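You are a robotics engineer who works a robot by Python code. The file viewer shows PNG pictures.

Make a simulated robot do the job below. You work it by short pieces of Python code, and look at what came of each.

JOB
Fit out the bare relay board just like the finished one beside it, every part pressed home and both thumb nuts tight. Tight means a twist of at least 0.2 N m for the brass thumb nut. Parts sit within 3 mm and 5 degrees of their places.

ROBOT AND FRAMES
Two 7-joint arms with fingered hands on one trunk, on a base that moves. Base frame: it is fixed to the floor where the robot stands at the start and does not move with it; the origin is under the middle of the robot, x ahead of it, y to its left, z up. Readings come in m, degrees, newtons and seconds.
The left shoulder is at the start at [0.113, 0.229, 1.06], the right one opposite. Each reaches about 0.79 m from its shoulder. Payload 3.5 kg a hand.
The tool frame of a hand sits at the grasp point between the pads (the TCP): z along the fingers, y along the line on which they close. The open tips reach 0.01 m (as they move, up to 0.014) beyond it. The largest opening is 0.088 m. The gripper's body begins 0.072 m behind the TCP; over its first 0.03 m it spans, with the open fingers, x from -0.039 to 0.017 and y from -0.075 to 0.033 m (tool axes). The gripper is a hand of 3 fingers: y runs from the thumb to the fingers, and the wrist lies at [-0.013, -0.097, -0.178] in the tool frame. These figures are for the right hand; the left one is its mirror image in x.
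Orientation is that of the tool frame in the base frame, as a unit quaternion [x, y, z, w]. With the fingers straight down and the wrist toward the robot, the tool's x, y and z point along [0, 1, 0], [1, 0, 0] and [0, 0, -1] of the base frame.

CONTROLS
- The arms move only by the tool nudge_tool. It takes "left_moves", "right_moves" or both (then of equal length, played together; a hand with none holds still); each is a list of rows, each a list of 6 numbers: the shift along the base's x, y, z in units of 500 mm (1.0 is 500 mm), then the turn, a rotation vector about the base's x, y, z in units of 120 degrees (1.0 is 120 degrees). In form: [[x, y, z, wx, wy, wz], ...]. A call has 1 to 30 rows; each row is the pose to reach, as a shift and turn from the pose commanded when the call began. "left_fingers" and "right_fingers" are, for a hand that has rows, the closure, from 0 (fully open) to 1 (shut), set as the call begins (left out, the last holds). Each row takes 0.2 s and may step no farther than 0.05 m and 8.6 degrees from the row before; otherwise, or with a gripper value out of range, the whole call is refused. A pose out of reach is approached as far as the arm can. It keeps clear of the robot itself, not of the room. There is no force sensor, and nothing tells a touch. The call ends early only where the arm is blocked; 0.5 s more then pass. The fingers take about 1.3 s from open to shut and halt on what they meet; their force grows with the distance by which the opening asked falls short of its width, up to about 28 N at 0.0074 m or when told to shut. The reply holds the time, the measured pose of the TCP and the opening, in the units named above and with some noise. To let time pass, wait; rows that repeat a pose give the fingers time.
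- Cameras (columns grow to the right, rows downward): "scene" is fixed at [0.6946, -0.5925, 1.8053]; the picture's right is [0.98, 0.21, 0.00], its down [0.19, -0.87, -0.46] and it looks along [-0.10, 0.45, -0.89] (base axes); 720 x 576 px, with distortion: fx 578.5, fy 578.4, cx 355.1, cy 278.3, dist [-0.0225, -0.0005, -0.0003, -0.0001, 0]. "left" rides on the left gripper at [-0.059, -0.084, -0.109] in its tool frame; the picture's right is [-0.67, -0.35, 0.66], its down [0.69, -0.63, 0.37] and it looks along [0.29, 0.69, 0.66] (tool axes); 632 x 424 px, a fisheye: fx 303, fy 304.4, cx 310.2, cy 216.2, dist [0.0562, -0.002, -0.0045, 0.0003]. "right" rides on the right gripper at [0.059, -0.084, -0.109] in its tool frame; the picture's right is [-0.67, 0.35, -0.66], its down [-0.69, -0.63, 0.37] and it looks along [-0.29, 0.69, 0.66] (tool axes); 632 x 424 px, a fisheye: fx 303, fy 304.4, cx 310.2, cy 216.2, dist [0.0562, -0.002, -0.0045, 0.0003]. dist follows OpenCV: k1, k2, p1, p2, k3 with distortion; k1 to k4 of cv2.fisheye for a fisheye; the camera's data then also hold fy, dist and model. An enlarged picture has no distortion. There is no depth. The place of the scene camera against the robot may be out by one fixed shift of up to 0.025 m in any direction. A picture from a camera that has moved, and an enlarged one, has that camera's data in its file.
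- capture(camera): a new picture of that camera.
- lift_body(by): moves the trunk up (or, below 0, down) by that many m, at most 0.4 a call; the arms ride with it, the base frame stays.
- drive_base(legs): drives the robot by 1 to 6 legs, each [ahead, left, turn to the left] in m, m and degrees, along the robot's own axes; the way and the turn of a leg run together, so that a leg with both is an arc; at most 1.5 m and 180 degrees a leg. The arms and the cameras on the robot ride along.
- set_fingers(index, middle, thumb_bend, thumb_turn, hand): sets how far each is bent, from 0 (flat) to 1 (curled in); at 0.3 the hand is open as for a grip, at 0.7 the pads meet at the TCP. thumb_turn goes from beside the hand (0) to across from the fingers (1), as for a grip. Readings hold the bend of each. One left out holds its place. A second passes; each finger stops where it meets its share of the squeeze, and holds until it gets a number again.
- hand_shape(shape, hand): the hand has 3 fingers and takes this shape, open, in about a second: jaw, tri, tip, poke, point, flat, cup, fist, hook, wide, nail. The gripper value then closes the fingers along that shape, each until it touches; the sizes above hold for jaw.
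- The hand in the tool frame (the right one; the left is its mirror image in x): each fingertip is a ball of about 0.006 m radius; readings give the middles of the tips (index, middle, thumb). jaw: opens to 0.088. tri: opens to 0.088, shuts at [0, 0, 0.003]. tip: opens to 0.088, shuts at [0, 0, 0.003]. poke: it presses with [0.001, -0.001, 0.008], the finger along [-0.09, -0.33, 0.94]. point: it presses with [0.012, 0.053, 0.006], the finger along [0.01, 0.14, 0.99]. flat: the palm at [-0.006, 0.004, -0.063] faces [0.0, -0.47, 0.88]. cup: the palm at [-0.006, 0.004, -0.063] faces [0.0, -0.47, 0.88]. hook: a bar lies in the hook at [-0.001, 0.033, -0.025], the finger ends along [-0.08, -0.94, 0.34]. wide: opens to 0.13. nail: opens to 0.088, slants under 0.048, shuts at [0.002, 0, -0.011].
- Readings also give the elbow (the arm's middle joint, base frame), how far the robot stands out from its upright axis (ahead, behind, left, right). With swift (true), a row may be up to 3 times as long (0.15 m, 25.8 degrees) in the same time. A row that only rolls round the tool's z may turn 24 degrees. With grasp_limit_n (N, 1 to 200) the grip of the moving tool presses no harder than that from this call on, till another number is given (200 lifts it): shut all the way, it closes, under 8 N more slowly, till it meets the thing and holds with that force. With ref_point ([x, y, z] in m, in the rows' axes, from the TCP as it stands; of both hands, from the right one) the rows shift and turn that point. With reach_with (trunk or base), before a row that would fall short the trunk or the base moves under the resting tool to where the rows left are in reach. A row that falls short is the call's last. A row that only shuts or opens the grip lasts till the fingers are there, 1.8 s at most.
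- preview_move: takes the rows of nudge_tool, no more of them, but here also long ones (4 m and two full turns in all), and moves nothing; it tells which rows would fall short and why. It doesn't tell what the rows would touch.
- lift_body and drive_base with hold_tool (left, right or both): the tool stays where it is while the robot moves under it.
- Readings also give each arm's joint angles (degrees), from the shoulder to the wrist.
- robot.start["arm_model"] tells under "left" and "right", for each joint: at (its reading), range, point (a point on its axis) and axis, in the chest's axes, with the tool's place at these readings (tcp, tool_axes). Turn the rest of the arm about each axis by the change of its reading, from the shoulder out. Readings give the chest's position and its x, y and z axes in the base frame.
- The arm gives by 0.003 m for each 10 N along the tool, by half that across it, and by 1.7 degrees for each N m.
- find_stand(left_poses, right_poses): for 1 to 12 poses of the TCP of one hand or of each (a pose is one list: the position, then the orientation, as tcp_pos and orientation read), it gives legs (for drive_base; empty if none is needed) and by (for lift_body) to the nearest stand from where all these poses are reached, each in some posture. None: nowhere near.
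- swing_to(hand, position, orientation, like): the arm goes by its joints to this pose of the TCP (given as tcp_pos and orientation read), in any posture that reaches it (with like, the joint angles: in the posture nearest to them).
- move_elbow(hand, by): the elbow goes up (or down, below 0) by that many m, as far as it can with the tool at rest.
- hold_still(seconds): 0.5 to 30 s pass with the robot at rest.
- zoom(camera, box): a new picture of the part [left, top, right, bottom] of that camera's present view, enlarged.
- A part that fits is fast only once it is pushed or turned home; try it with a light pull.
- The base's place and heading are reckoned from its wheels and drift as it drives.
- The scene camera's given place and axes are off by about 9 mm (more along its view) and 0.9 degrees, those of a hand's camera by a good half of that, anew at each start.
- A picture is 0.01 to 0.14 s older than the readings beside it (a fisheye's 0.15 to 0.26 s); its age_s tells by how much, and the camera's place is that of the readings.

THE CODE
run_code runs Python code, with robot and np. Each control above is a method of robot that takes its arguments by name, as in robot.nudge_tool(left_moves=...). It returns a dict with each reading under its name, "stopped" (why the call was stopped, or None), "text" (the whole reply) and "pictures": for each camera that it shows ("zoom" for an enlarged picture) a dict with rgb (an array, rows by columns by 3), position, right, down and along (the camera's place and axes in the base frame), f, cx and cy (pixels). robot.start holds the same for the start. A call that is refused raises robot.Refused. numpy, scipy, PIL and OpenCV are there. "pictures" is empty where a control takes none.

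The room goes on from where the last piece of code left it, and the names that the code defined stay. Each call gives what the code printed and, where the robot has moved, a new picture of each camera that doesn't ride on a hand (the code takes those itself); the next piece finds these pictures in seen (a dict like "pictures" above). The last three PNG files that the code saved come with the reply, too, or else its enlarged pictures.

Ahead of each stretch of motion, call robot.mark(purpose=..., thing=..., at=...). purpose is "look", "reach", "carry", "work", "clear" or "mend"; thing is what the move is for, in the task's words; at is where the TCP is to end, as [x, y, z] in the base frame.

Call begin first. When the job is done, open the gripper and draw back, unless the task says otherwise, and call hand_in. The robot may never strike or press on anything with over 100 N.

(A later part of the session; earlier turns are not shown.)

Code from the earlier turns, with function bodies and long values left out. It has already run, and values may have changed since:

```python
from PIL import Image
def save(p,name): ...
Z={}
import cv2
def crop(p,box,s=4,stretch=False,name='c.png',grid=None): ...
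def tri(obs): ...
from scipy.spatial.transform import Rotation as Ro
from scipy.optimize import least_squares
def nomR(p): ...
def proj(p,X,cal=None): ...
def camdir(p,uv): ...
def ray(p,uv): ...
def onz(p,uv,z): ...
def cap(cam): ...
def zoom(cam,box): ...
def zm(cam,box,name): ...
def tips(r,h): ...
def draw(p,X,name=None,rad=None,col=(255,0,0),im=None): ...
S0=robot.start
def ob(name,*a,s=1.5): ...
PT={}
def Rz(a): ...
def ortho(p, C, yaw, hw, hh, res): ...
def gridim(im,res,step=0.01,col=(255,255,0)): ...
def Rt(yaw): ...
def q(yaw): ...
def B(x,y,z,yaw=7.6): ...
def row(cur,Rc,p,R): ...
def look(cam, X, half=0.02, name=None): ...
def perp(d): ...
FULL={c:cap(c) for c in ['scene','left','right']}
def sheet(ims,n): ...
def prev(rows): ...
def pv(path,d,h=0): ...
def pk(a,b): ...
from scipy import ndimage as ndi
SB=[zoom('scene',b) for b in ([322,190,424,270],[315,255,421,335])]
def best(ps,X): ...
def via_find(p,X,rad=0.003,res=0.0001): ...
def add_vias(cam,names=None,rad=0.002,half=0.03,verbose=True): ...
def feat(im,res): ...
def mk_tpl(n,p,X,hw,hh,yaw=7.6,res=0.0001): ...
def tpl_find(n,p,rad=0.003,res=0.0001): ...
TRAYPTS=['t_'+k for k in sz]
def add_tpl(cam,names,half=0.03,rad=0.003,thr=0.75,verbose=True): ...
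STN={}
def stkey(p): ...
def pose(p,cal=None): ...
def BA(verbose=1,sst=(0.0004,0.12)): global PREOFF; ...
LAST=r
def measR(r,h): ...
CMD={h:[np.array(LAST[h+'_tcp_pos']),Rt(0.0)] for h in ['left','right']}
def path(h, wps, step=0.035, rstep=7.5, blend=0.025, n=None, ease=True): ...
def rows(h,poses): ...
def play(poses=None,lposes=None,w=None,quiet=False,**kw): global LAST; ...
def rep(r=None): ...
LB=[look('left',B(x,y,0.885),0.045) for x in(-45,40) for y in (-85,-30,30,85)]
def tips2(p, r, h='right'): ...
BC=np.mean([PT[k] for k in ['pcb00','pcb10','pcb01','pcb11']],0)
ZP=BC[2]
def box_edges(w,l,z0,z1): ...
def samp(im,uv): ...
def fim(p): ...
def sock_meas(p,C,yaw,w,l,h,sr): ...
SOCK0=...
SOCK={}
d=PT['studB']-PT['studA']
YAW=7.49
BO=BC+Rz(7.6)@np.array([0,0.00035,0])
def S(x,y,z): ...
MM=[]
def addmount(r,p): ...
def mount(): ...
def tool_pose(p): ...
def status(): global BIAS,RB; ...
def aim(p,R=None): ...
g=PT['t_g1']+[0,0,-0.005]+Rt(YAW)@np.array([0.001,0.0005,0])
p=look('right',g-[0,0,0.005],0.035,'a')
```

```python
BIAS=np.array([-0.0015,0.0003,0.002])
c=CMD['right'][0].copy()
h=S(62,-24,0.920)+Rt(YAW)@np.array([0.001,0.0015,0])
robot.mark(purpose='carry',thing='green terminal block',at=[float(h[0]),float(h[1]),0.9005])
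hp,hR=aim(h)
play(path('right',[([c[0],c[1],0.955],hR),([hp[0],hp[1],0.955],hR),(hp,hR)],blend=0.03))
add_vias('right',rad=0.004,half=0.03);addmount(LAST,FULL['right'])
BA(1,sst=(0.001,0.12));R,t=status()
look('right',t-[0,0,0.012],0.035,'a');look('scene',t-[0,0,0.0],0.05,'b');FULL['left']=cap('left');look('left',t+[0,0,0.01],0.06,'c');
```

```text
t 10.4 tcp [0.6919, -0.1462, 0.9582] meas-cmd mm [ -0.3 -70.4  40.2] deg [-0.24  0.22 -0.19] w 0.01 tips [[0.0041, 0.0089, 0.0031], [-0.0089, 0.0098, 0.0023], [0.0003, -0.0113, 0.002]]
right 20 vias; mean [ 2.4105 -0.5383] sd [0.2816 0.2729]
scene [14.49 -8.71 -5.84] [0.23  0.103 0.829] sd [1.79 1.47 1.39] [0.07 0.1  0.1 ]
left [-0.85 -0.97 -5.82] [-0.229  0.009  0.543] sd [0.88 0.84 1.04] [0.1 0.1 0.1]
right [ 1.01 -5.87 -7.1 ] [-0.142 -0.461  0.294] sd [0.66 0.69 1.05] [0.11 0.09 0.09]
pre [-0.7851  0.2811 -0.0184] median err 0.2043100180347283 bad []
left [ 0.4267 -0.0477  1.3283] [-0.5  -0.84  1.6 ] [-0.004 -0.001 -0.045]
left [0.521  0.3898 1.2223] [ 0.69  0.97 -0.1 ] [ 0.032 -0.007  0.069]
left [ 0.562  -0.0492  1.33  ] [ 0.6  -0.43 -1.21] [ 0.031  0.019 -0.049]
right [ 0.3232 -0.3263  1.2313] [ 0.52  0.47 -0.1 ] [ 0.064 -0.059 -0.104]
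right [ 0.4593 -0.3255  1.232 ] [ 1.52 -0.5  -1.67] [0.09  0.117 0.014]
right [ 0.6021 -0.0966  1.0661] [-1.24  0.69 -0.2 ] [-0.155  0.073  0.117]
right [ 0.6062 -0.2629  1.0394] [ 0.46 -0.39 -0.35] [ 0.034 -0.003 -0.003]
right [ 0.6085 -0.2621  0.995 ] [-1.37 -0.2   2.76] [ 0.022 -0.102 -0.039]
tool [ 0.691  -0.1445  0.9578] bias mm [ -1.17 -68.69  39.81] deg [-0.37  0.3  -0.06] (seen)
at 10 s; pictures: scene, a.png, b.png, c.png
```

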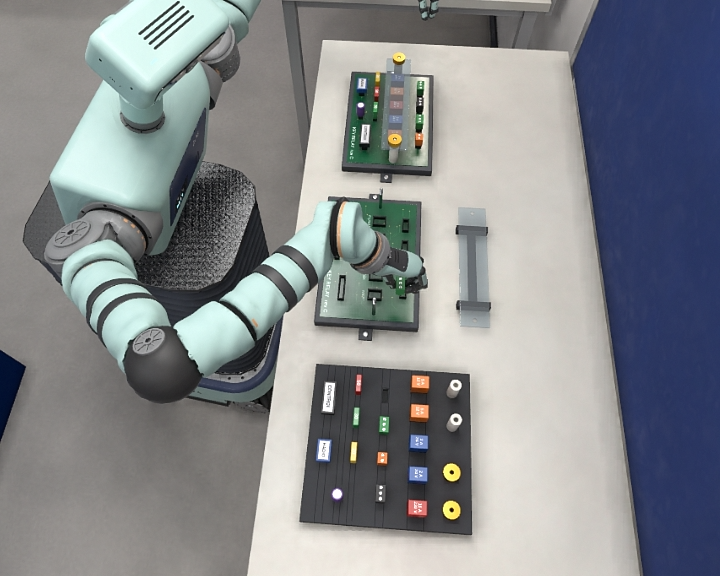

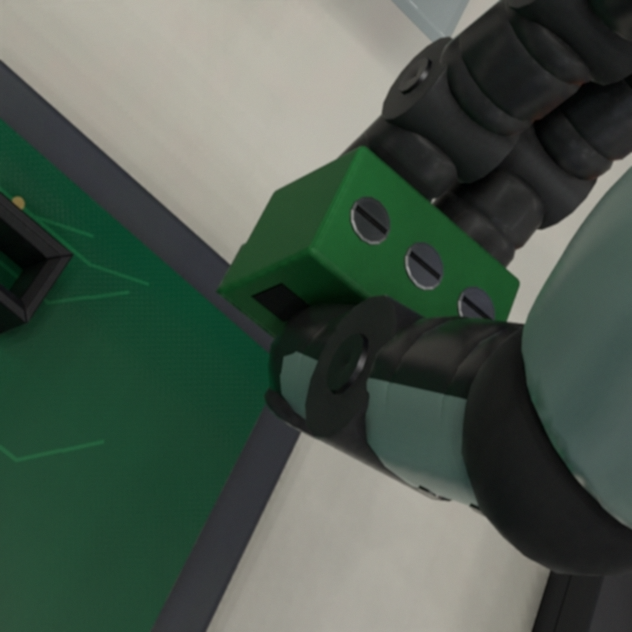

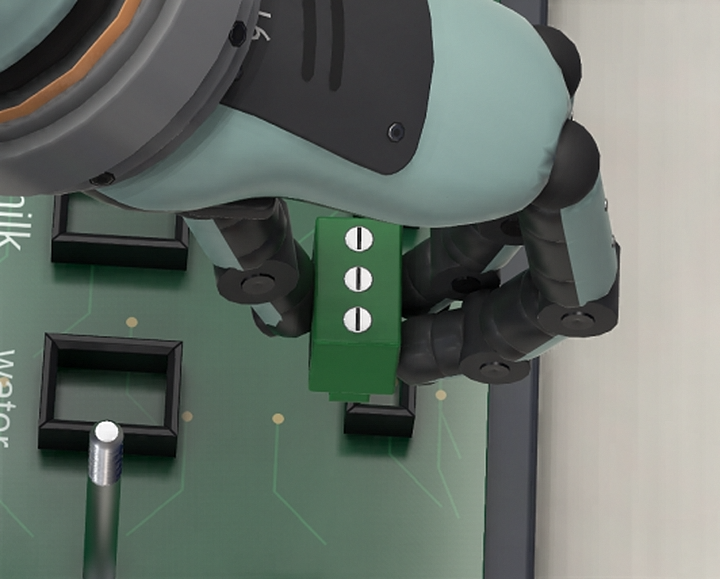

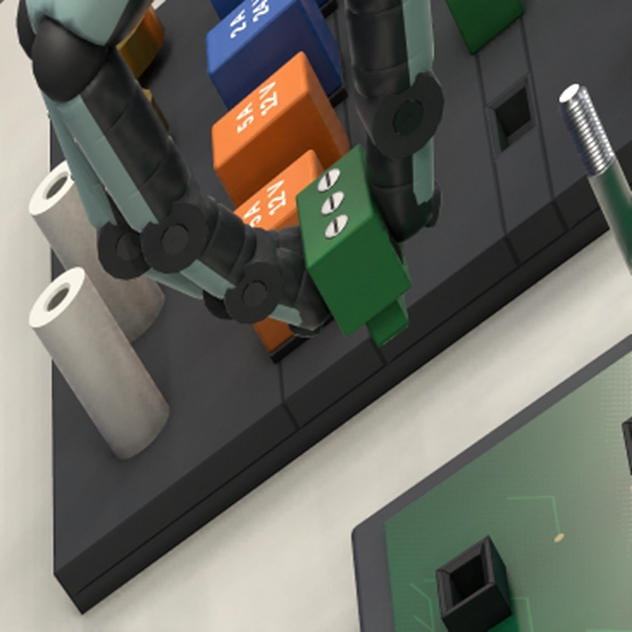

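```python
print(LAST['text']);print(LAST.keys())
```

```text
time_s: 10.4
left_tcp_pos: [0.6201, 0.3624, 1.112]
left_orientation: [0.94, 0.342, -0.001, 0.0]
left_grip_width: 0.0876
left_shape: jaw
left_bend: [0.3, 0.3, 0.3, 0.97]
left_fingertips: [[-0.0052, 0.0495, 0.0027], [0.009, 0.05, 0.0029], [0.0002, -0.05, 0.001]]
left_joint angles: [97.8, 102.1, -47.7, 92.2, 158.5, -104.1, 8.7]
left_elbow: [0.3255, 0.5096, 1.143]
right_tcp_pos: [0.6919, -0.1462, 0.9582]
right_orientation: [0.659, 0.752, -0.002, 0.003]
right_grip_width: 0.01
right_shape: jaw
right_bend: [0.67, 0.67, 0.64, 1.0]
right_fingertips: [[0.0041, 0.0089, 0.0031], [-0.0089, 0.0098, 0.0023], [0.0003, -0.0113, 0.002]]
right_joint angles: [-57.6, 146.6, 88.8, 106.8, 99.5, -75.7, 85.1]
right_elbow: [0.4376, -0.4072, 1.1576]
right hand out of reach, approached as far as the arm can: row 8 (row 8: joint 2 at its end (1 is at the shoulder); short by 0.006 m and 0.0 degrees)
right joints allow a turn about the tool's z of: [0.0, -60.0]
trunk travel left (down, up): [-0.125, 0.33]
robot x, y, heading: [0.1339, -0.0026, 0.1]
stands out: [0.603, 0.245, 0.575, 0.479]
chest position: [0.1926, -0.0018, 1.0403]
chest axes: [[0.9596, -0.0004, -0.2815], [0.0003, 1.0, -0.0003], [0.2815, 0.0002, 0.9596]]
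dict_keys(['stopped', 'text', 'time_s', 'left_tcp_pos', 'left_orientation', 'left_grip_width', 'left_shape', 'left_bend', 'left_fingertips', 'left_joint angles', 'left_elbow', 'right_tcp_pos', 'right_orientation', 'right_grip_width', 'right_shape', 'right_bend', 'right_fingertips', 'right_joint angles', 'right_elbow', 'right hand out of reach, approached as far as the arm can', "right joints allow a turn about the tool's z of", 'trunk travel left (down, up)', 'robot x, y, heading', 'stands out', 'chest position', 'chest axes', 'pictures'])
at 10 s; pictures: none, as the robot has not moved
```

```python
AM=robot.start['arm_model']['right'];AT=np.array(AM['at']);AX=np.array(AM['axis']);AX/=np.linalg.norm(AX,axis=1)[:,None];AP=np.array(AM['point']);RG=np.array(AM['range'])
def chest(r): return np.array(r['chest position']),np.array(r['chest axes']).T
def fk(qq,ch):
    R=np.eye(3);t=np.zeros(3);ax=[];pt=[]
    for i in range(7):
        ax.append(R@AX[i]);pt.append(R@AP[i]+t)
        Ri=Ro.from_rotvec(AX[i]*np.radians(qq[i]-AT[i])).as_matrix();t=t+R@(AP[i]-Ri@AP[i]);R=R@Ri
    cp,cR=ch
    p=cp+cR@(R@np.array(AM['tcp'])+t);Rr=cR@R@np.array(AM['tool_axes']).T
    ax=np.array(ax)@cR.T;pt=np.array(pt)@cR.T+cp
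    J=np.vstack([np.cross(ax,p-pt).T,ax.T])
    return p,Rr,J,pt
CH=chest(LAST);q0=np.array(LAST['right_joint angles'])
p,R,J,pt=fk(q0,CH);print(p,pt[3],np.degrees(Ro.from_matrix(R@Rt(YAW).T).as_rotvec()))
def ik(qq,p,R,ch,it=30):
    qq=qq.copy()
    for _ in range(it):
        a,Ra,J,_p=fk(qq,ch);e=np.r_[p-a,Ro.from_matrix(R@Ra.T).as_rotvec()]
        if np.linalg.norm(e)<1e-5: return qq,True
        d=J.T@np.linalg.solve(J@J.T+1e-5*np.eye(6),e);d*=min(1,0.3/np.abs(d).max());qq+=np.degrees(d)
    return qq,False
def manifold(qq,p,R,ch,n=60,st=4):
    qq,ok=ik(qq,p,R,ch,80);out=[]
    for sg in(1,-1):
        x=qq.copy();prev=None;o=[]
        for i in range(n):
            _,_,J,pt=fk(x,ch);N=np.linalg.svd(J)[2][-1]
            if prev is None: N=N*np.sign(N[2])*sg
            elif N@prev<0: N=-N
            prev=N;o.append((x.copy(),pt[3]));x,ok=ik(x+N*st,p,R,ch)
        out=out+o if sg==1 else o[::-1]+out
    return out
for nm,pp in {'here':p,'T-24':S(62,-24,0.9),'radio':S(-64,72,0.9),'g1':PT['t_g1'],'nut2':PT['nut2']}.items():
    print(nm)
    for x,e in manifold(q0,pp,Rt(YAW),CH,n=70,st=5)[::7]:
        m=np.minimum(x-RG[:,0],RG[:,1]-x);print('  ',np.round(x),np.round(e,2),'margin',round(m.min()),m.argmin()+1)
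```

```text
[ 0.6883 -0.146   0.9601] [ 0.4352 -0.4091  1.1595] [-0.407  -0.2743  0.0778]
here
   [-13. 231. -29. 108. 289. -62. -43.] [ 0.36 -0.02  1.19] margin -125 5
   [ -6. 216. -14. 109. 271. -42. -47.] [ 0.35 -0.07  1.25] margin -107 5
   [ -4. 202.  -3. 109. 247. -26. -41.] [ 0.35 -0.13  1.28] margin -83 5
   [ -4. 193.   4. 109. 220. -18. -24.] [ 0.35 -0.17  1.3 ] margin -56 5
   [ -5. 187.   9. 109. 194. -15.  -2.] [ 0.36 -0.2   1.3 ] margin -40 2
   [ -6. 183.  13. 109. 168. -15.  21.] [ 0.36 -0.22  1.3 ] margin -36 2
   [ -7. 177.  18. 108. 144. -19.  44.] [ 0.37 -0.25  1.3 ] margin -30 2
   [-12. 167.  28. 108. 122. -29.  64.] [ 0.38 -0.3   1.28] margin -20 2
   [-23. 156.  46. 108. 109. -46.  77.] [ 0.4  -0.35  1.25] margin -9 2
   [-41. 149.  68. 107. 103. -63.  82.] [ 0.42 -0.39  1.2 ] margin -2 2
   [-58. 147.  89. 107. 100. -75.  85.] [ 0.43 -0.41  1.16] margin 0 2
   [-77. 149. 113. 107.  97. -91.  87.] [ 0.45 -0.42  1.1 ] margin -11 1
   [ -95.  157.  136.  108.   95. -108.   89.] [ 0.46 -0.41  1.04] margin -29 1
   [-107.  171.  156.  108.   93. -130.   90.] [ 0.47 -0.37  0.97] margin -41 1
   [-113.  189.  172.  109.   92. -154.   92.] [ 0.47 -0.3   0.91] margin -47 1
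   [-113.  204.  184.  109.   98. -180.  100.] [ 0.47 -0.23  0.89] margin -57 2
   [-114.  197.  179.  109.  120. -194.  121.] [ 0.47 -0.26  0.89] margin -50 2
   [-113.  188.  172.  109.  143. -206.  142.] [ 0.47 -0.3   0.91] margin -47 1
   [-110.  178.  164.  109.  164. -220.  162.] [ 0.47 -0.34  0.94] margin -56 6
   [-106.  168.  153.  108.  184. -234.  181.] [ 0.47 -0.38  0.98] margin -70 6
T-24
   [-10. 229.  -9. 106. 282. -40. -45.] [ 0.35 -0.02  1.2 ] margin -118 5
   [ -9. 213.   4. 106. 262. -21. -46.] [ 0.36 -0.08  1.24] margin -98 5
   [-10. 204.  11. 106. 236. -10. -31.] [ 0.38 -0.12  1.26] margin -72 5
   [-11. 200.  14. 106. 209.  -7.  -9.] [ 0.38 -0.13  1.27] margin -53 2
   [-12. 198.  16. 106. 184.  -7.  15.] [ 0.38 -0.14  1.27] margin -51 2
   [-13. 196.  18. 106. 158.  -7.  39.] [ 0.39 -0.15  1.27] margin -49 2
   [-14. 192.  21. 106. 133. -10.  63.] [ 0.39 -0.17  1.27] margin -45 2
   [-17. 185.  28. 106. 110. -19.  84.] [ 0.41 -0.21  1.27] margin -38 2
   [-28. 172.  45. 105.  98. -38.  94.] [ 0.44 -0.28  1.24] margin -25 2
   [-44. 163.  66. 105.  93. -58.  97.] [ 0.46 -0.33  1.19] margin -16 2
   [-61. 160.  85. 104.  90. -73.  97.] [ 0.48 -0.36  1.14] margin -13 2
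   [-80. 161. 109. 104.  87. -90.  97.] [ 0.48 -0.37  1.07] margin -14 2
   [ -97.  169.  131.  105.   83. -109.   95.] [ 0.49 -0.36  1.  ] margin -31 1
   [-111.  184.  151.  106.   78. -128.   91.] [ 0.47 -0.31  0.92] margin -45 1
   [-119.  203.  168.  106.   66. -142.   80.] [ 0.45 -0.23  0.87] margin -56 2
   [-120.  220.  182.  106.   47. -143.   61.] [ 0.42 -0.15  0.85] margin -73 2
   [-118.  234.  194.  106.   26. -135.   41.] [ 0.4  -0.09  0.87] margin -87 2
   [-111.  245.  208.  106.    7. -124.   22.] [ 0.38 -0.04  0.89] margin -98 2
   [ -99.  254.  227.  105.   -9. -112.    7.] [ 0.37 -0.01  0.93] margin -107 2
   [ -81.  259.  250.  104.  -21. -102.   -4.] [0.36 0.02 0.97] margin -112 2
radio
   [ 23. 227.  25. 127. 271. -23. -31.] [ 0.21 -0.02  1.23] margin -107 5
   [ 16. 215.  29. 126. 246.  -9. -20.] [ 0.25 -0.06  1.27] margin -82 5
   [ 14. 212.  31. 126. 220.  -5.   2.] [ 0.26 -0.07  1.28] margin -65 2
   [ 13. 211.  31. 126. 195.  -4.  26.] [ 0.26 -0.07  1.28] margin -64 2
   [ 12. 209.  32. 126. 170.  -4.  51.] [ 0.27 -0.08  1.28] margin -62 2
   [ 11. 208.  33. 126. 145.  -5.  75.] [ 0.27 -0.09  1.29] margin -61 2
   [  9. 205.  34. 126. 121.  -8. 100.] [ 0.28 -0.1   1.29] margin -58 2
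   [  2. 196.  40. 126. 102. -22. 120.] [ 0.32 -0.14  1.3 ] margin -49 2
   [-13. 182.  53. 125.  97. -46. 127.] [ 0.39 -0.21  1.29] margin -35 2
   [-32. 174.  70. 124.  97. -69. 130.] [ 0.44 -0.26  1.24] margin -27 2
   [-49. 170.  85. 124.  96. -87. 132.] [ 0.48 -0.29  1.18] margin -23 2
   [ -69.  172.  103.  124.   97. -109.  134.] [ 0.5  -0.31  1.1 ] margin -25 2
   [ -88.  178.  120.  125.  100. -132.  138.] [ 0.51 -0.3   1.02] margin -31 2
   [-102.  187.  132.  125.  107. -158.  146.] [ 0.49 -0.28  0.95] margin -40 2
   [-106.  191.  136.  125.  124. -181.  163.] [ 0.48 -0.26  0.92] margin -44 2
   [-103.  188.  133.  125.  145. -199.  184.] [ 0.49 -0.27  0.94] margin -41 2
   [ -96.  183.  127.  125.  166. -214.  204.] [ 0.5  -0.29  0.98] margin -50 6
   [ -86.  177.  118.  125.  185. -230.  224.] [ 0.51 -0.3   1.03] margin -66 6
   [ -73.  172.  107.  124.  203. -247.  241.] [ 0.5  -0.31  1.09] margin -83 6
   [ -57.  170.   92.  124.  219. -264.  255.] [ 0.49 -0.3   1.15] margin -100 6
g1
   [-22. 191. -20. 107. 280. -37. -85.] [ 0.43 -0.2   1.25] margin -116 5
   [-18. 175.  -8. 107. 259. -19. -85.] [ 0.41 -0.27  1.27] margin -95 5
   [-17. 167.  -2. 107. 232. -10. -68.] [ 0.4  -0.31  1.27] margin -68 5
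   [-17. 164.   0. 107. 206.  -7. -45.] [ 0.39 -0.33  1.27] margin -42 5
   [-17. 161.   2. 107. 180.  -7. -21.] [ 0.39 -0.34  1.26] margin -16 5
   [-17. 159.   4. 107. 155.  -7.   3.] [ 0.39 -0.35  1.26] margin -12 2
   [-18. 155.   8. 107. 130. -10.  26.] [ 0.39 -0.37  1.25] margin -8 2
   [-21. 146.  17. 107. 108. -21.  47.] [ 0.38 -0.41  1.23] margin 1 2
   [-34. 134.  39. 106.  99. -37.  54.] [ 0.37 -0.45  1.19] margin 13 2
   [-54. 129.  64. 105.  95. -48.  56.] [ 0.37 -0.48  1.15] margin 12 1
   [-73. 127.  86. 105.  93. -55.  57.] [ 0.37 -0.49  1.13] margin -7 1
   [-95. 128. 112. 105.  91. -63.  57.] [ 0.36 -0.49  1.1 ] margin -29 1
   [-116.  133.  138.  106.   88.  -73.   57.] [ 0.37 -0.5   1.06] margin -50 1
   [-131.  145.  161.  107.   86.  -90.   57.] [ 0.37 -0.48  0.99] margin -65 1
   [-135.  164.  180.  107.   83. -111.   54.] [ 0.38 -0.44  0.91] margin -69 1
   [-132.  185.  196.  107.   78. -133.   50.] [ 0.41 -0.35  0.86] margin -66 1
   [-123.  204.  212.  106.   65. -146.   37.] [ 0.43 -0.26  0.85] margin -65 3
   [-113.  216.  226.  106.   45. -144.   19.] [ 0.45 -0.19  0.88] margin -79 3
   [-101.  223.  241.  105.   25. -136.   -0.] [ 0.46 -0.14  0.91] margin -94 3
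   [ -88.  227.  256.  105.    6. -125.  -18.] [ 0.47 -0.11  0.96] margin -109 3
nut2
   [ -91.  180. -121.   32.  375.  -92.  -16.] [ 0.5  -0.34  1.02] margin -211 5
   [-84. 182. -98.  32. 350. -88. -24.] [ 0.5  -0.33  1.03] margin -186 5
   [-77. 182. -77.  32. 326. -82. -32.] [ 0.5  -0.32  1.06] margin -162 5
   [-71. 179. -55.  32. 301. -75. -37.] [ 0.5  -0.32  1.08] margin -137 5
   [-66. 175. -34.  33. 275. -66. -40.] [ 0.5  -0.33  1.09] margin -111 5
   [-63. 169. -13.  33. 249. -59. -38.] [ 0.49 -0.35  1.11] margin -85 5
   [-62. 163.   8.  33. 222. -54. -34.] [ 0.48 -0.37  1.11] margin -58 5
   [-65. 158.  29.  33. 196. -52. -26.] [ 0.47 -0.39  1.11] margin -32 5
   [-70. 154.  52.  32. 172. -54. -18.] [ 0.46 -0.4   1.1 ] margin -8 5
   [-77. 152.  76.  32. 150. -57. -11.] [ 0.46 -0.41  1.08] margin -11 1
   [-84. 151.  98.  32. 132. -62.  -6.] [ 0.46 -0.41  1.07] margin -18 1
   [-92. 153. 125.  32. 112. -69.  -2.] [ 0.46 -0.42  1.05] margin -26 1
   [-98. 158. 152.  33.  93. -77.   0.] [ 0.46 -0.41  1.03] margin -32 1
   [-101.  165.  178.   33.   72.  -85.   -1.] [ 0.47 -0.39  1.01] margin -35 1
   [-99. 172. 203.  33.  50. -91.  -5.] [ 0.48 -0.37  1.01] margin -56 3
   [-94. 178. 227.  32.  27. -93. -12.] [ 0.49 -0.35  1.01] margin -80 3
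   [-88. 181. 250.  32.   3. -91. -20.] [ 0.5  -0.33  1.03] margin -103 3
   [-81. 182. 272.  32. -21. -86. -28.] [ 0.5  -0.32  1.04] margin -125 3
   [-74. 181. 294.  32. -46. -79. -34.] [ 0.5  -0.32  1.07] margin -147 3
   [-68. 178. 315.  32. -71. -71. -39.] [ 0.5  -0.33  1.09] margin -168 3
at 10 s; pictures: none, as the robot has not moved
```

```python
rng=np.random.default_rng(0)
def wrap(x):
    x=x.copy();mid=RG.mean(1);return (x-mid+180)%360-180+mid
def sols(p,R,ch,n=150):
    out=[]
    for i in range(n):
        x,ok=ik(rng.uniform(RG[:,0],RG[:,1]),p,R,ch,60)
        if ok:
            x=wrap(x);m=np.minimum(x-RG[:,0],RG[:,1]-x)
            if m.min()>0: out.append((x,m.min(),fk(x,ch)[3][3]))
    return out
for nm,pp in {'T-24':S(62,-24,0.92),'radio':S(-64,72,0.9),'g1':PT['t_g1'],'nut2':PT['nut2']}.items():
    print(nm);ss=sols(pp,Rt(YAW),CH,120);grp={}
    for x,m,e in ss: grp.setdefault((x[1]>90,x[5]>0,int(e[2]*20)),[]).append((m,x,e))
    for k in sorted(grp):
        m,x,e=max(grp[k],key=lambda a:a[0]);print('  ',k,np.round(x),np.round(e,2),round(m))
```

```text
T-24
   (np.False_, np.False_, 17) [  71.   26.  -23.  112.   94. -151.  107.] [ 0.51 -0.29  0.9 ] 13
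   (np.False_, np.False_, 18) [  77.   38.  -34.  112.   93. -134.  106.] [ 0.52 -0.34  0.95] 30
   (np.False_, np.False_, 19) [  80.   42.  -39.  113.   93. -127.  105.] [ 0.52 -0.35  0.97] 31
   (np.False_, np.False_, 20) [  89.   50.  -51.  113.   92. -114.  105.] [ 0.52 -0.37  1.02] 31
   (np.False_, np.False_, 21) [103.  57. -71. 114.  92. -96. 104.] [ 0.52 -0.38  1.09] 30
   (np.False_, np.False_, 22) [112.  59. -82. 114.  92. -86. 104.] [ 0.51 -0.37  1.13] 30
   (np.False_, np.False_, 23) [ 130.   58. -105.  114.   91.  -69.  103.] [ 0.49 -0.35  1.19] 30
   (np.False_, np.False_, 24) [ 141.   54. -118.  113.   91.  -57.  103.] [ 0.48 -0.33  1.23] 29
   (np.False_, np.False_, 25) [ 149.   49. -130.  113.   91.  -46.  103.] [ 0.46 -0.3   1.26] 17
   (np.False_, np.True_, 17) [ 71.  26. -23. 112. 146. 152. 160.] [ 0.51 -0.29  0.9 ] 12
   (np.False_, np.True_, 20) [  88.   49.  -51.  113. -163.  114. -151.] [ 0.52 -0.37  1.02] 1
   (np.False_, np.True_, 21) [  96.   54.  -61.  113. -153.  104. -141.] [ 0.52 -0.38  1.06] 11
   (np.False_, np.True_, 22) [ 116.   59.  -87.  114. -136.   83. -124.] [ 0.51 -0.37  1.14] 28
   (np.False_, np.True_, 23) [ 128.   58. -102.  114. -128.   71. -116.] [ 0.49 -0.36  1.18] 30
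   (np.False_, np.True_, 24) [ 133.   57. -109.  114. -124.   65. -112.] [ 0.49 -0.35  1.21] 30
   (np.False_, np.True_, 25) [ 157.   42. -141.  113. -106.   34.  -95.] [ 0.45 -0.26  1.29] 6
radio
   (np.False_, np.False_, 19) [  87.   30.  -53.  131.  120. -161.  161.] [ 0.54 -0.28  0.98] 3
   (np.False_, np.False_, 20) [  92.   33.  -58.  131.  112. -147.  154.] [ 0.55 -0.29  1.  ] 13
   (np.False_, np.False_, 21) [ 105.   40.  -70.  131.  103. -124.  147.] [ 0.55 -0.3   1.08] 13
   (np.False_, np.False_, 22) [ 113.   42.  -78.  131.  101. -113.  144.] [ 0.54 -0.3   1.11] 13
   (np.False_, np.False_, 23) [ 120.   43.  -85.  132.   98. -103.  143.] [ 0.53 -0.29  1.15] 12
   (np.False_, np.False_, 24) [133.  43. -97. 132.  95. -89. 141.] [ 0.51 -0.28  1.2 ] 12
   (np.False_, np.True_, 19) [  87.   30.  -53.  131.  158.  160. -161.] [ 0.54 -0.28  0.98] 4
   (np.False_, np.True_, 21) [ 110.   41.  -75.  131. -157.  117. -114.] [ 0.54 -0.3   1.1 ] 7
   (np.False_, np.True_, 22) [ 119.   43.  -84.  132. -147.  105. -103.] [ 0.53 -0.29  1.15] 12
   (np.False_, np.True_, 24) [ 142.   41. -106.  131. -131.   77.  -83.] [ 0.49 -0.26  1.24] 13
   (np.False_, np.True_, 25) [ 154.   36. -118.  131. -124.   61.  -73.] [ 0.45 -0.22  1.28] 13
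g1
   (np.False_, np.False_, 17) [  47.   46.    6.  112.   91. -128.   63.] [ 0.42 -0.43  0.87] 32
   (np.False_, np.False_, 18) [  47.   62.   -6.  112.   91. -108.   63.] [ 0.4  -0.48  0.93] 32
   (np.False_, np.False_, 19) [ 49.  69. -12. 112.  92. -99.  62.] [ 0.39 -0.49  0.96] 32
   (np.False_, np.False_, 20) [ 54.  79. -23. 113.  92. -87.  62.] [ 0.38 -0.51  1.  ] 31
   (np.False_, np.False_, 21) [ 67.  88. -44. 113.  92. -73.  62.] [ 0.38 -0.51  1.06] 31
   (np.False_, np.False_, 22) [134.  -7. 126. 114. -38. -87. -67.] [ 0.5  -0.08  1.14] 16
   (np.False_, np.False_, 23) [141.  -1. 136. 114. -45. -76. -75.] [ 0.49 -0.09  1.18] 11
   (np.False_, np.True_, 16) [ 51.  29.  18. 113. 147. 150. 120.] [ 0.44 -0.35  0.83] 14
   (np.False_, np.True_, 19) [102. -17.  87. 114.  91. 124.  63.] [ 0.51 -0.08  0.98] 6
   (np.False_, np.True_, 20) [  64.   87.  -39.  113. -130.   76. -161.] [ 0.38 -0.51  1.05] 11
   (np.False_, np.True_, 21) [  69.   89.  -47.  114. -128.   72. -158.] [ 0.38 -0.51  1.07] 14
   (np.False_, np.True_, 23) [ 136.   90. -129.  114. -114.   44. -141.] [ 0.38 -0.48  1.18] 18
   (np.True_, np.False_, 22) [ 92.  93. -76. 114.  91. -61.  61.] [ 0.37 -0.5   1.11] 30
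   (np.True_, np.False_, 23) [-48. 130.  57. 105.  96. -45.  56.] [ 0.37 -0.47  1.16] 17
   (np.True_, np.False_, 24) [-27. 138.  29. 106. 102. -31.  53.] [ 0.37 -0.44  1.21] 9
   (np.True_, np.True_, 21) [  85.   93.  -68.  114. -123.   64. -153.] [ 0.37 -0.51  1.1 ] 19
   (np.True_, np.True_, 22) [ 115.   93. -103.  114. -118.   53. -147.] [ 0.37 -0.49  1.14] 25
   (np.True_, np.True_, 23) [ 126.   92. -117.  114. -116.   49. -144.] [ 0.38 -0.49  1.16] 28
   (np.True_, np.True_, 24) [ -26.  139.   28.  107.  -93.   30. -143.] [ 0.37 -0.44  1.21] 8
nut2
   (np.False_, np.False_, 18) [  74.   35.   37.   55.   49. -110.    2.] [ 0.51 -0.36  0.94] 53
   (np.False_, np.False_, 19) [ 70.  63. -21.  55.  93. -84.  13.] [ 0.46 -0.45  0.99] 53
   (np.False_, np.False_, 20) [ 76.  70. -41.  55. 104. -74.  12.] [ 0.45 -0.46  1.02] 53
   (np.False_, np.False_, 21) [ 85.  75. -62.  55. 115. -65.   9.] [ 0.45 -0.47  1.06] 49
   (np.False_, np.False_, 22) [ 104.   76. -100.   56.  135.  -51.   -1.] [ 0.45 -0.46  1.1 ] 29
   (np.False_, np.True_, 18) [ 78.  31.  46.  55. 147. 111. 105.] [ 0.52 -0.34  0.95] 17
   (np.False_, np.True_, 19) [ 90.  24.  73.  56. 120. 107.  92.] [ 0.54 -0.29  0.99] 44
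   (np.False_, np.True_, 20) [ 96.  23.  86.  56. 111. 102.  88.] [ 0.55 -0.28  1.01] 46
   (np.False_, np.True_, 21) [106.  23. 104.  56.  97.  92.  85.] [ 0.55 -0.27  1.05] 43
   (np.False_, np.True_, 22) [ 115.   74. -122.   55.  -53.   45.  147.] [ 0.46 -0.44  1.13] 25
at 10 s; pictures: none, as the robot has not moved
```

```python
for zt in(0.96,1.0):
    pt_=S(62,-24,zt)
    q1,ok=ik(np.array([105,57,-73,114,92,-94,104.]),pt_,Rt(YAW),CH);print(zt,np.round(q1),ok)
    for s in np.linspace(0,1,11):
        p,R,J,pt=fk(q0+(q1-q0)*s,CH);print('  ',round(s,1),p,np.round(np.degrees(Ro.from_matrix(R@Rt(YAW).T).as_rotvec())),'elbow',np.round(pt[3],2))
```

```text
0.96 [109.  58. -71. 112.  99. -96. 102.] True
   0.0 [ 0.6883 -0.146   0.9601] [-0. -0.  0.] elbow [ 0.44 -0.41  1.16]
   0.1 [ 0.7039 -0.2422  1.0101] [ -6.  -7. -11.] elbow [ 0.39 -0.44  1.19]
   0.2 [ 0.6975 -0.3325  1.0489] [ -6. -12. -23.] elbow [ 0.34 -0.46  1.2 ]
   0.3 [ 0.6804 -0.4035  1.0606] [ -2. -13. -33.] elbow [ 0.3  -0.49  1.18]
   0.4 [ 0.6687 -0.4427  1.0435] [  4. -12. -39.] elbow [ 0.28 -0.52  1.14]
   0.5 [ 0.6724 -0.4415  1.0094] [ 11.  -9. -41.] elbow [ 0.29 -0.53  1.1 ]
   0.6 [ 0.6898 -0.3989  0.9755] [ 17.  -4. -38.] elbow [ 0.33 -0.53  1.06]
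   0.7 [ 0.7091 -0.3235  0.9547] [ 20.   0. -31.] elbow [ 0.37 -0.51  1.04]
   0.8 [ 0.717  -0.2317  0.9493] [ 18.   3. -21.] elbow [ 0.43 -0.48  1.04]
   0.9 [ 0.7083 -0.1436  0.9533] [ 11.   3. -10.] elbow [ 0.48 -0.43  1.07]
   1.0 [ 0.6893 -0.0767  0.96  ] [-0.  0. -0.] elbow [ 0.51 -0.38  1.12]
1.0 [114.  59. -70. 109. 105. -99. 101.] True
   0.0 [ 0.6883 -0.146   0.9601] [-0. -0.  0.] elbow [ 0.44 -0.41  1.16]
   0.1 [ 0.7038 -0.2411  1.0141] [ -6.  -7. -11.] elbow [ 0.39 -0.44  1.19]
   0.2 [ 0.697  -0.3305  1.0569] [ -6. -12. -23.] elbow [ 0.34 -0.46  1.2 ]
   0.3 [ 0.6795 -0.4008  1.0721] [ -1. -14. -33.] elbow [ 0.3  -0.49  1.18]
   0.4 [ 0.6679 -0.4396  1.0584] [  6. -12. -39.] elbow [ 0.28 -0.52  1.15]
   0.5 [ 0.6723 -0.4383  1.0279] [ 13.  -9. -41.] elbow [ 0.29 -0.53  1.1 ]
   0.6 [ 0.6905 -0.3961  0.9983] [ 19.  -4. -37.] elbow [ 0.33 -0.53  1.07]
   0.7 [ 0.7102 -0.3212  0.9821] [ 21.   1. -30.] elbow [ 0.38 -0.51  1.05]
   0.8 [ 0.718  -0.2303  0.9812] [ 19.   4. -20.] elbow [ 0.43 -0.48  1.06]
   0.9 [ 0.7089 -0.1431  0.9893] [12.  4. -9.] elbow [ 0.48 -0.43  1.09]
   1.0 [ 0.6893 -0.0767  1.    ] [-0.  0. -0.] elbow [ 0.51 -0.37  1.14]
at 10 s; pictures: none, as the robot has not moved
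```

```python
print(robot.preview_move(right_moves=[[0,0,0,0,0,0]])['text'])
print(robot.preview_move(right_moves=[[0,-0.02,0.05,0,0,0],[0,-0.05,0.1,0,0,0]])['text'])
```

```text
every row is in reach
right fingertips at the last pose, as now bent (base frame): [[0.701, -0.14, 0.954], [0.704, -0.153, 0.955], [0.681, -0.147, 0.955]]
every row is in reach
right fingertips at the last pose, as now bent (base frame): [[0.701, -0.165, 1.004], [0.704, -0.178, 1.005], [0.681, -0.172, 1.005]]
at 10 s; pictures: scene
```

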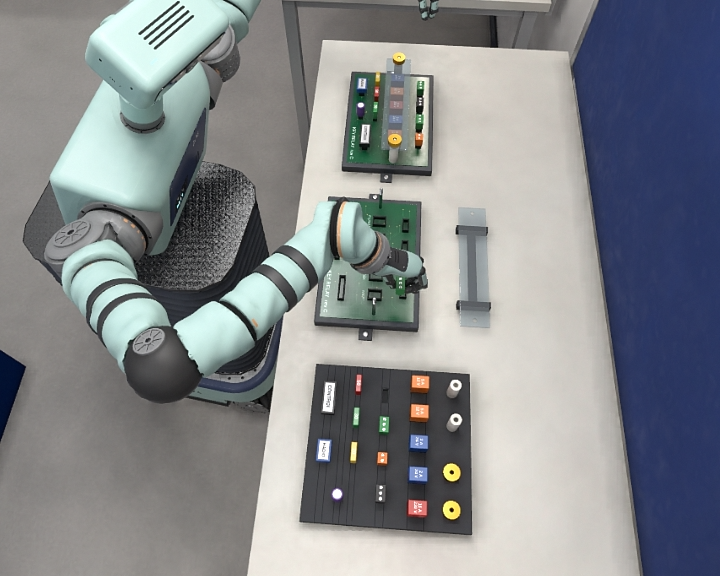

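```python
CMD['right']=[np.array([0.692,-0.1465,0.9573]),CMD['right'][1]]
tg=S(62,-24,1.02)
robot.mark(purpose='mend',thing='arm posture, with the green terminal block in hand',at=[float(v) for v in tg])
play(path('right',[(CMD['right'][0]+[0,-0.03,0.065],CMD['right'][1])]))
print(LAST['right_joint angles'])
q1,ok=ik(np.array([112,57,-73,110,100,-96,102.]),tg,Rt(YAW),CH);print(q1)
try:
    r=robot.swing_to(hand='right',position=[float(v) for v in tg],orientation=q(YAW),like=[float(v) for v in q1]);LAST=r;print(r['text'])
    CMD['right']=[tg.copy(),Rt(YAW)]
except robot.Refused as e: print('refused',e)
```

```text
t 11.5 tcp [0.6917, -0.1752, 1.0221] meas-cmd mm [-0.3  1.3 -0.2] deg [-0.15  0.15  0.13] w 0.01 tips [[0.0041, 0.0089, 0.0031], [-0.0089, 0.0098, 0.0023], [0.0003, -0.0113, 0.002]]
[-44.8, 141.9, 83.4, 102.4, 112.8, -77.6, 75.0]
[117.3622  59.2159 -71.0125 107.3739 107.9506 -99.2965  99.4623]
refused it found no way there; nothing moved
at 11 s; pictures: scene
```

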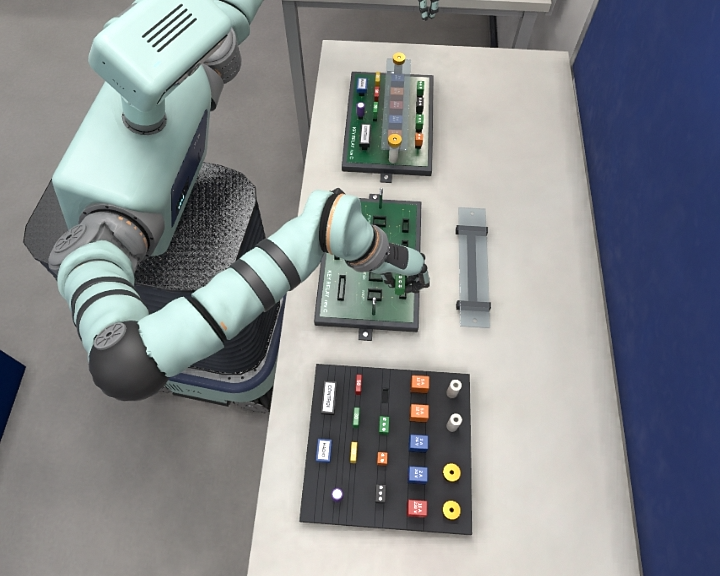

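```python
q0=np.array(LAST['right_joint angles']);CH=chest(LAST);p0=fk(q0,CH)[0]
def dev(q1):
    P=np.array([fk(q0+(q1-q0)*s,CH)[0] for s in np.linspace(0,1,21)]);a,b=P[0],P[-1]
    t=np.clip((P-a)@(b-a)/((b-a)@(b-a)+1e-9),0,1);return np.linalg.norm(P-a-t[:,None]*(b-a),axis=1).max(),P[:,2].min(),np.linalg.norm(P-a-np.linspace(0,1,21)[:,None]*(b-a),axis=1).max()
for y in(-0.18,-0.22,-0.26,-0.3,-0.35):
    tg=np.array([0.69,y,1.02])
    for x,e in manifold(np.array([100,65,-65,108,105,-90,85.]),tg,Rt(YAW),CH,n=13,st=5)[::4]:
        m=np.minimum(x-RG[:,0],RG[:,1]-x).min()
        print(y,np.round(x),np.round(e,2),round(m),np.round(dev(x),3))
```

```text
-0.18 [ 140.   78. -105.  113.  110.  -72.   78.] [ 0.42 -0.43  1.21] 30 [0.235 1.009 0.237]
-0.18 [129.  79. -91. 113. 109. -80.  81.] [ 0.43 -0.44  1.19] 31 [0.237 1.013 0.239]
-0.18 [118.  78. -76. 113. 109. -88.  83.] [ 0.44 -0.44  1.16] 31 [0.24  1.014 0.242]
-0.18 [107.  76. -62. 113. 110. -97.  86.] [ 0.45 -0.44  1.13] 31 [0.244 1.014 0.246]
-0.18 [ 100.   73.  -52.  112.  110. -104.   88.] [ 0.46 -0.44  1.11] 32 [0.249 1.012 0.251]
-0.18 [  92.   67.  -39.  112.  111. -115.   92.] [ 0.48 -0.43  1.07] 32 [0.259 1.008 0.261]
-0.18 [  85.   60.  -29.  111.  113. -128.   96.] [ 0.49 -0.42  1.04] 33 [0.274 1.    0.276]
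-0.22 [ 138.   84. -104.  113.  110.  -73.   72.] [ 0.4  -0.45  1.2 ] 31 [0.202 1.012 0.225]
-0.22 [127.  85. -89. 113. 110. -80.  74.] [ 0.41 -0.46  1.17] 31 [0.203 1.015 0.226]
-0.22 [115.  84. -74. 113. 110. -86.  76.] [ 0.42 -0.46  1.15] 31 [0.203 1.017 0.225]
-0.22 [104.  82. -60. 113. 110. -94.  79.] [ 0.43 -0.47  1.13] 31 [0.205 1.017 0.227]
-0.22 [  96.   79.  -49.  112.  111. -101.   81.] [ 0.44 -0.47  1.1 ] 32 [0.209 1.017 0.23 ]
-0.22 [  87.   74.  -36.  112.  111. -111.   84.] [ 0.45 -0.46  1.07] 32 [0.219 1.014 0.239]
-0.22 [  81.   66.  -25.  111.  113. -124.   88.] [ 0.47 -0.45  1.04] 33 [0.233 1.008 0.254]
-0.26 [ 136.   90. -102.  112.  112.  -73.   65.] [ 0.38 -0.47  1.18] 32 [0.174 1.014 0.216]
-0.26 [124.  90. -87. 112. 111. -79.  67.] [ 0.39 -0.48  1.16] 32 [0.172 1.017 0.213]
-0.26 [112.  90. -72. 112. 111. -84.  69.] [ 0.39 -0.48  1.15] 32 [0.171 1.019 0.21 ]
-0.26 [100.  88. -58. 112. 112. -91.  71.] [ 0.4  -0.48  1.12] 32 [0.171 1.019 0.209]
-0.26 [ 92.  85. -47. 111. 112. -96.  73.] [ 0.41 -0.48  1.1 ] 33 [0.173 1.019 0.211]
-0.26 [  83.   80.  -33.  111.  112. -106.   76.] [ 0.42 -0.48  1.07] 33 [0.18  1.018 0.218]
-0.26 [  76.   72.  -22.  110.  113. -118.   80.] [ 0.44 -0.47  1.04] 34 [0.194 1.015 0.232]
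-0.3 [ 133.   95. -101.  110.  113.  -73.   57.] [ 0.36 -0.49  1.17] 34 [0.149 1.017 0.208]
-0.3 [121.  95. -86. 110. 113. -77.  59.] [ 0.36 -0.49  1.16] 34 [0.146 1.019 0.202]
-0.3 [108.  94. -71. 110. 113. -82.  61.] [ 0.37 -0.49  1.14] 34 [0.142 1.02  0.197]
-0.3 [ 96.  93. -56. 110. 113. -87.  63.] [ 0.38 -0.5   1.12] 34 [0.14  1.02  0.193]
-0.3 [ 88.  90. -45. 109. 113. -92.  64.] [ 0.39 -0.5   1.11] 35 [0.14  1.02  0.193]
-0.3 [  78.   85.  -31.  109.  113. -101.   67.] [ 0.4  -0.5   1.08] 35 [0.146 1.02  0.198]
-0.3 [  72.   78.  -18.  108.  113. -112.   71.] [ 0.42 -0.49  1.04] 36 [0.159 1.019 0.212]
-0.35 [131. 100. -99. 106. 116. -73.  47.] [ 0.34 -0.5   1.16] 38 [0.125 1.019 0.2  ]
-0.35 [118. 100. -84. 106. 116. -76.  49.] [ 0.34 -0.5   1.15] 38 [0.119 1.02  0.191]
-0.35 [105.  99. -69. 106. 116. -79.  50.] [ 0.35 -0.51  1.14] 38 [0.114 1.02  0.183]
-0.35 [ 92.  98. -54. 105. 116. -83.  52.] [ 0.35 -0.51  1.12] 39 [0.11  1.02  0.176]
-0.35 [ 83.  96. -43. 105. 116. -87.  53.] [ 0.36 -0.51  1.11] 39 [0.108 1.02  0.173]
-0.35 [ 73.  92. -29. 104. 115. -94.  56.] [ 0.37 -0.51  1.09] 40 [0.111 1.02  0.175]
-0.35 [  66.   85.  -16.  104.  114. -104.   59.] [ 0.38 -0.51  1.06] 40 [0.121 1.02  0.187]
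at 11 s; pictures: none, as the robot has not moved
```

```python
for y,like in [(-0.265,[100,88,-58,112,112,-91,71.]),(-0.31,[96,93,-56,110,113,-87,63.])]:
    tg=np.array([0.69,y,1.02]);q1,ok=ik(np.array(like),tg,Rt(YAW),CH)
    try:
        robot.mark(purpose='mend',thing='arm posture, with the green terminal block in hand',at=[float(v) for v in tg])
        r=robot.swing_to(hand='right',position=[float(v) for v in tg],orientation=q(YAW),like=[float(v) for v in q1]);LAST=r;print(r['text'])
        CMD['right']=[tg.copy(),Rt(YAW)];break
    except robot.Refused as e: print('refused',e)
def check(poses):
    t=robot.preview_move(right_moves=rows('right',poses))['text'].split('\n')[0]
    return t
for nm,pp in {'T-24':S(62,-24,0.9),'radio':S(-64,72,0.895),'nut2':PT['nut2'],'cover':np.array([0.813,-0.037,0.875])}.items():
    print(nm,check(path('right',[(pp+[0,0,0.06],YAW),(pp,YAW)])))
```

```text
refused it found no way there; nothing moved
refused it found no way there; nothing moved
T-24 right hand would fall short: row 2, 3, 4, 5, 6, 7 (row 2: joint 2 at its end (1 is at the shoulder); short by 0.004 m and 0.0 degrees; another posture of the arm reaches the last pose; with reach_with the robot looks for a place from which the rows are in reach)
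radio right hand would fall short: row 4, 5, 6, 7, 8, 9, 10, 11 (row 4: joint 2 at its end (1 is at the shoulder); short by 0.018 m and 0.0 degrees; another posture of the arm reaches the last pose; with reach_with the robot looks for a place from which the rows are in reach)
nut2 right hand would fall short: row 12, 13, 14, 15 (row 12: joint 1, 2 at its end (1 is at the shoulder); short by 0.01 m and 0.0 degrees; another posture of the arm reaches the last pose; with reach_with the robot looks for a place from which the rows are in reach)
cover right hand would fall short: row 2, 3, 4, 5, 6, 7, 8, 9, 10 (row 2: joint 2 at its end (1 is at the shoulder); short by 0.011 m and 0.0 degrees; another posture of the arm reaches the last pose; with reach_with the robot looks for a place from which the rows are in reach)
at 11 s; pictures: scene
```

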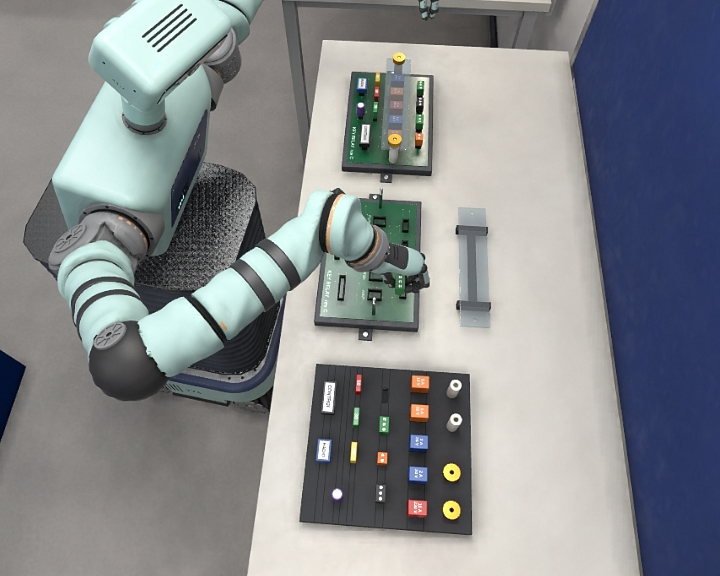

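```python
c=CMD['right'][0]
def longrows(wps): return [row(CMD['right'][0],CMD['right'][1],p,Rt(y)) for p,y in wps]
for via in [(0.69,-0.35,1.02),(0.69,-0.42,1.02),(0.69,-0.5,1.02),(0.62,-0.35,1.02),(0.62,-0.42,1.02),(0.55,-0.35,1.02),(0.55,-0.42,1.02)]:
  for yaw in (YAW,-20):
    w=[(np.array(via),yaw),(S(62,-24,0.97),YAW),(S(62,-24,0.9),YAW),(S(-64,72,0.97),YAW),(S(-64,72,0.9),YAW)]
    print(via,yaw,robot.preview_move(right_moves=longrows(w))['text'].split('\n')[0][:120])
```

```text
(0.69, -0.35, 1.02) 7.49 right hand would fall short: row 2, 3, 4, 5 (row 2: joint 2 at its end (1 is at the shoulder); short by 0.069 m and 0.0 
(0.69, -0.35, 1.02) -20 right hand would fall short: row 2, 3, 4, 5 (row 2: joint 2 at its end (1 is at the shoulder); short by 0.081 m and 8.0 
(0.69, -0.42, 1.02) 7.49 right hand would fall short: row 2, 3, 4, 5 (row 2: joint 2 at its end (1 is at the shoulder); short by 0.069 m and 0.0 
(0.69, -0.42, 1.02) -20 right hand would fall short: row 2, 3, 4, 5 (row 2: joint 2 at its end (1 is at the shoulder); short by 0.078 m and 6.0 
(0.69, -0.5, 1.02) 7.49 right hand would fall short: row 2, 3, 4, 5 (row 2: joint 2 at its end (1 is at the shoulder); short by 0.068 m and 0.0 
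(0.69, -0.5, 1.02) -20 right hand would fall short: row 2, 3, 4, 5 (row 2: joint 2 at its end (1 is at the shoulder); short by 0.075 m and 5.0 
(0.62, -0.35, 1.02) 7.49 right hand would fall short: row 2, 3, 4, 5 (row 2: joint 2 at its end (1 is at the shoulder); short by 0.061 m and 0.0 
(0.62, -0.35, 1.02) -20 right hand would fall short: row 2, 3, 4, 5 (row 2: joint 2 at its end (1 is at the shoulder); short by 0.07 m and 7.0 d
(0.62, -0.42, 1.02) 7.49 right hand would fall short: row 2, 3, 4, 5 (row 2: joint 2 at its end (1 is at the shoulder); short by 0.063 m and 0.0 
(0.62, -0.42, 1.02) -20 right hand would fall short: row 2, 3, 4, 5 (row 2: joint 2 at its end (1 is at the shoulder); short by 0.069 m and 5.0 
(0.55, -0.35, 1.02) 7.49 right hand would fall short: row 2, 3, 4, 5 (row 2: joint 2 at its end (1 is at the shoulder); short by 0.06 m and 0.0 d
(0.55, -0.35, 1.02) -20 right hand would fall short: row 2, 3, 4, 5 (row 2: joint 2 at its end (1 is at the shoulder); short by 0.067 m and 6.0 
(0.55, -0.42, 1.02) 7.49 right hand would fall short: row 2, 3, 4, 5 (row 2: joint 2 at its end (1 is at the shoulder); short by 0.06 m and 0.0 d
(0.55, -0.42, 1.02) -20 right hand would fall short: row 2, 3, 4, 5 (row 2: joint 2 at its end (1 is at the shoulder); short by 0.066 m and 4.0
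at 11 s; pictures: scene
```

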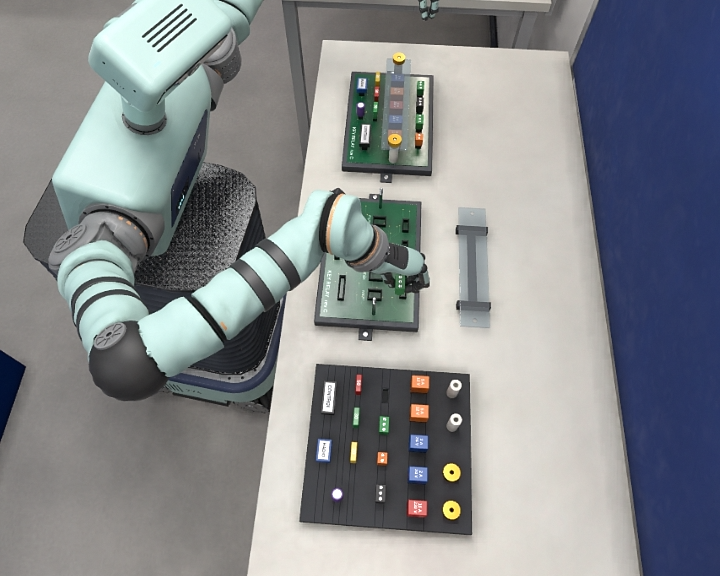

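```python
cands=[]
for x_ in(0.62,0.69):
 for y in(-0.3,-0.36,-0.42,-0.48):
  for yaw in(YAW,-20):
    tg=np.array([x_,y,1.03])
    for x,e in manifold(np.array([90,95,-50,108,112,-85,55.]),tg,Rt(yaw),CH,n=17,st=5)[::4]:
        m=np.minimum(x-RG[:,0],RG[:,1]-x).min()
        if m<15: continue
        F=[fk(q0+(x-q0)*s,CH) for s in np.linspace(0,1,11)]
        tilt=max(np.degrees(np.arccos(-f[1][2,2])) for f in F)
        cands.append((x_,y,yaw,x,e[2],dev(x),tilt))
for y in(-0.3,-0.36,-0.42,-0.48):
  for yaw in(YAW,-20):
    cc=[c for c in cands if c[1]==y and c[2]==yaw]
    c=min(cc,key=lambda c:c[5][2]);print(c[:3],np.round(c[3]),round(c[4],2),np.round(c[5],3),round(c[6]))
    c=min(cc,key=lambda c:c[6]);print('   ',c[:3],np.round(c[3]),round(c[4],2),np.round(c[5],3),round(c[6]))
```

```text
(0.62, -0.3, 7.49) [ 71.  99. -23. 122. 120. -95.  70.] 1.11 [0.085 1.026 0.136] 11
    (0.62, -0.3, 7.49) [  60.   83.   -2.  121.  123. -119.   81.] 1.04 [0.105 1.026 0.163] 9
(0.62, -0.3, -20) [  93.   95.  -44.  125.  121. -117.  113.] 1.12 [0.104 1.026 0.164] 10
    (0.62, -0.3, -20) [  76.   85.  -20.  124.  128. -137.  123.] 1.07 [0.11  1.026 0.173] 7
(0.62, -0.36, 7.49) [ 38. 128. -11. 115. 131. -59.  37.] 1.21 [0.022 1.026 0.03 ] 9
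    (0.62, -0.36, 7.49) [ 38. 128. -11. 115. 131. -59.  37.] 1.21 [0.022 1.026 0.03 ] 9
(0.62, -0.36, -20) [  71.  104.  -26.  121.  118. -106.   96.] 1.12 [0.065 1.026 0.126] 11
    (0.62, -0.36, -20) [  57.   91.   -3.  120.  121. -127.  105.] 1.07 [0.068 1.026 0.141] 9
(0.62, -0.42, 7.49) [ 44. 130. -25. 108. 140. -57.  20.] 1.21 [0.022 1.026 0.029] 11
    (0.62, -0.42, 7.49) [ 44. 130. -25. 108. 140. -57.  20.] 1.21 [0.022 1.026 0.029] 11
(0.62, -0.42, -20) [ 38. 131. -15. 113. 120. -66.  67.] 1.22 [0.028 1.026 0.03 ] 10
    (0.62, -0.42, -20) [ 38. 131. -15. 113. 120. -66.  67.] 1.22 [0.028 1.026 0.03 ] 10
(0.62, -0.48, 7.49) [ 53. 126. -36.  99. 143. -62.  11.] 1.19 [0.04  1.026 0.052] 13
    (0.69, -0.48, 7.49) [ 62.  99. -23.  85. 125. -88.  28.] 1.1 [0.09  1.026 0.147] 12
(0.62, -0.48, -20) [ 44. 131. -27. 106. 124. -62.  53.] 1.22 [0.036 1.026 0.039] 11
    (0.62, -0.48, -20) [ 44. 131. -27. 106. 124. -62.  53.] 1.22 [0.036 1.026 0.039] 11
at 11 s; pictures: none, as the robot has not moved
```

```python
for tg,like in [([0.62,-0.25,1.02],[78,88,-33,124,118,-100,80.]),([0.62,-0.3,1.03],[71,99,-23,122,120,-95,70.]),([0.60,-0.35,1.03],[66,103,-18,122,122,-92,62.])]:
    tg=np.array(tg);q1,ok=ik(np.array(like),tg,Rt(YAW),CH);print(np.round(q1),dev(q1))
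    try:
        robot.mark(purpose='mend',thing='arm posture, with the green terminal block in hand',at=[float(v) for v in tg])
        r=robot.swing_to(hand='right',position=[float(v) for v in tg],orientation=q(YAW),like=[float(v) for v in q1]);LAST=r;print(r['text'])
        CMD['right']=[tg.copy(),Rt(YAW)];break
    except robot.Refused as e: print('refused',e)
for nm,pp in {'T-24':S(62,-24,0.9),'radio':S(-64,72,0.895),'nut2':PT['nut2'],'cover':np.array([0.813,-0.037,0.875])}.items():
    print(nm,check(path('right',[(pp+[0,0,0.06],YAW),(pp,YAW)])))
```

```text
[  82.   90.  -32.  126.  118. -103.   84.] (np.float64(0.13335656262017598), np.float64(1.0200000022278337), np.float64(0.16827220397129294))
refused it found no way there; nothing moved
[ 71.  99. -23. 122. 120. -95.  70.] (np.float64(0.0845115105902692), np.float64(1.0263971579286415), np.float64(0.1356004360432191))
refused it found no way there; nothing moved
[ 55. 123. -22. 120. 127. -67.  45.] (np.float64(0.04227756092899408), np.float64(1.0263971579286415), np.float64(0.05939444338054833))
time_s: 14.2
left_tcp_pos: [0.6191, 0.3604, 1.1115]
left_orientation: [0.939, 0.343, -0.003, 0.0]
left_grip_width: 0.0876
left_shape: jaw
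left_bend: [0.3, 0.3, 0.3, 0.97]
left_fingertips: [[-0.0052, 0.0495, 0.0027], [0.009, 0.05, 0.0029], [0.0002, -0.05, 0.001]]
left_joint angles: [98.2, 101.8, -47.6, 92.0, 158.7, -104.7, 9.2]
left_elbow: [0.3293, 0.512, 1.1404]
right_tcp_pos: [0.5995, -0.3507, 1.0305]
right_orientation: [0.662, 0.75, 0.0, -0.001]
right_grip_width: 0.0079
right_shape: jaw
right_bend: [0.67, 0.67, 0.64, 1.0]
right_fingertips: [[0.0045, 0.0092, 0.0047], [-0.01, 0.0105, 0.0028], [-0.0013, -0.0122, 0.002]]
right_joint angles: [54.3, 123.8, -20.9, 120.7, 127.6, -66.8, 45.7]
right_elbow: [0.2413, -0.4979, 1.1859]
trunk travel left (down, up): [-0.125, 0.33]
robot x, y, heading: [0.1339, -0.0026, 0.1]
stands out: [0.539, 0.245, 0.574, 0.574]
chest position: [0.1925, -0.0015, 1.0394]
chest axes: [[0.9589, -0.0002, -0.2838], [0.0002, 1.0, 0.0], [0.2838, 0.0, 0.9589]]
T-24 every row is in reach
radio every row is in reach
nut2 every row is in reach
cover every row is in reach
at 14 s; pictures: scene
```

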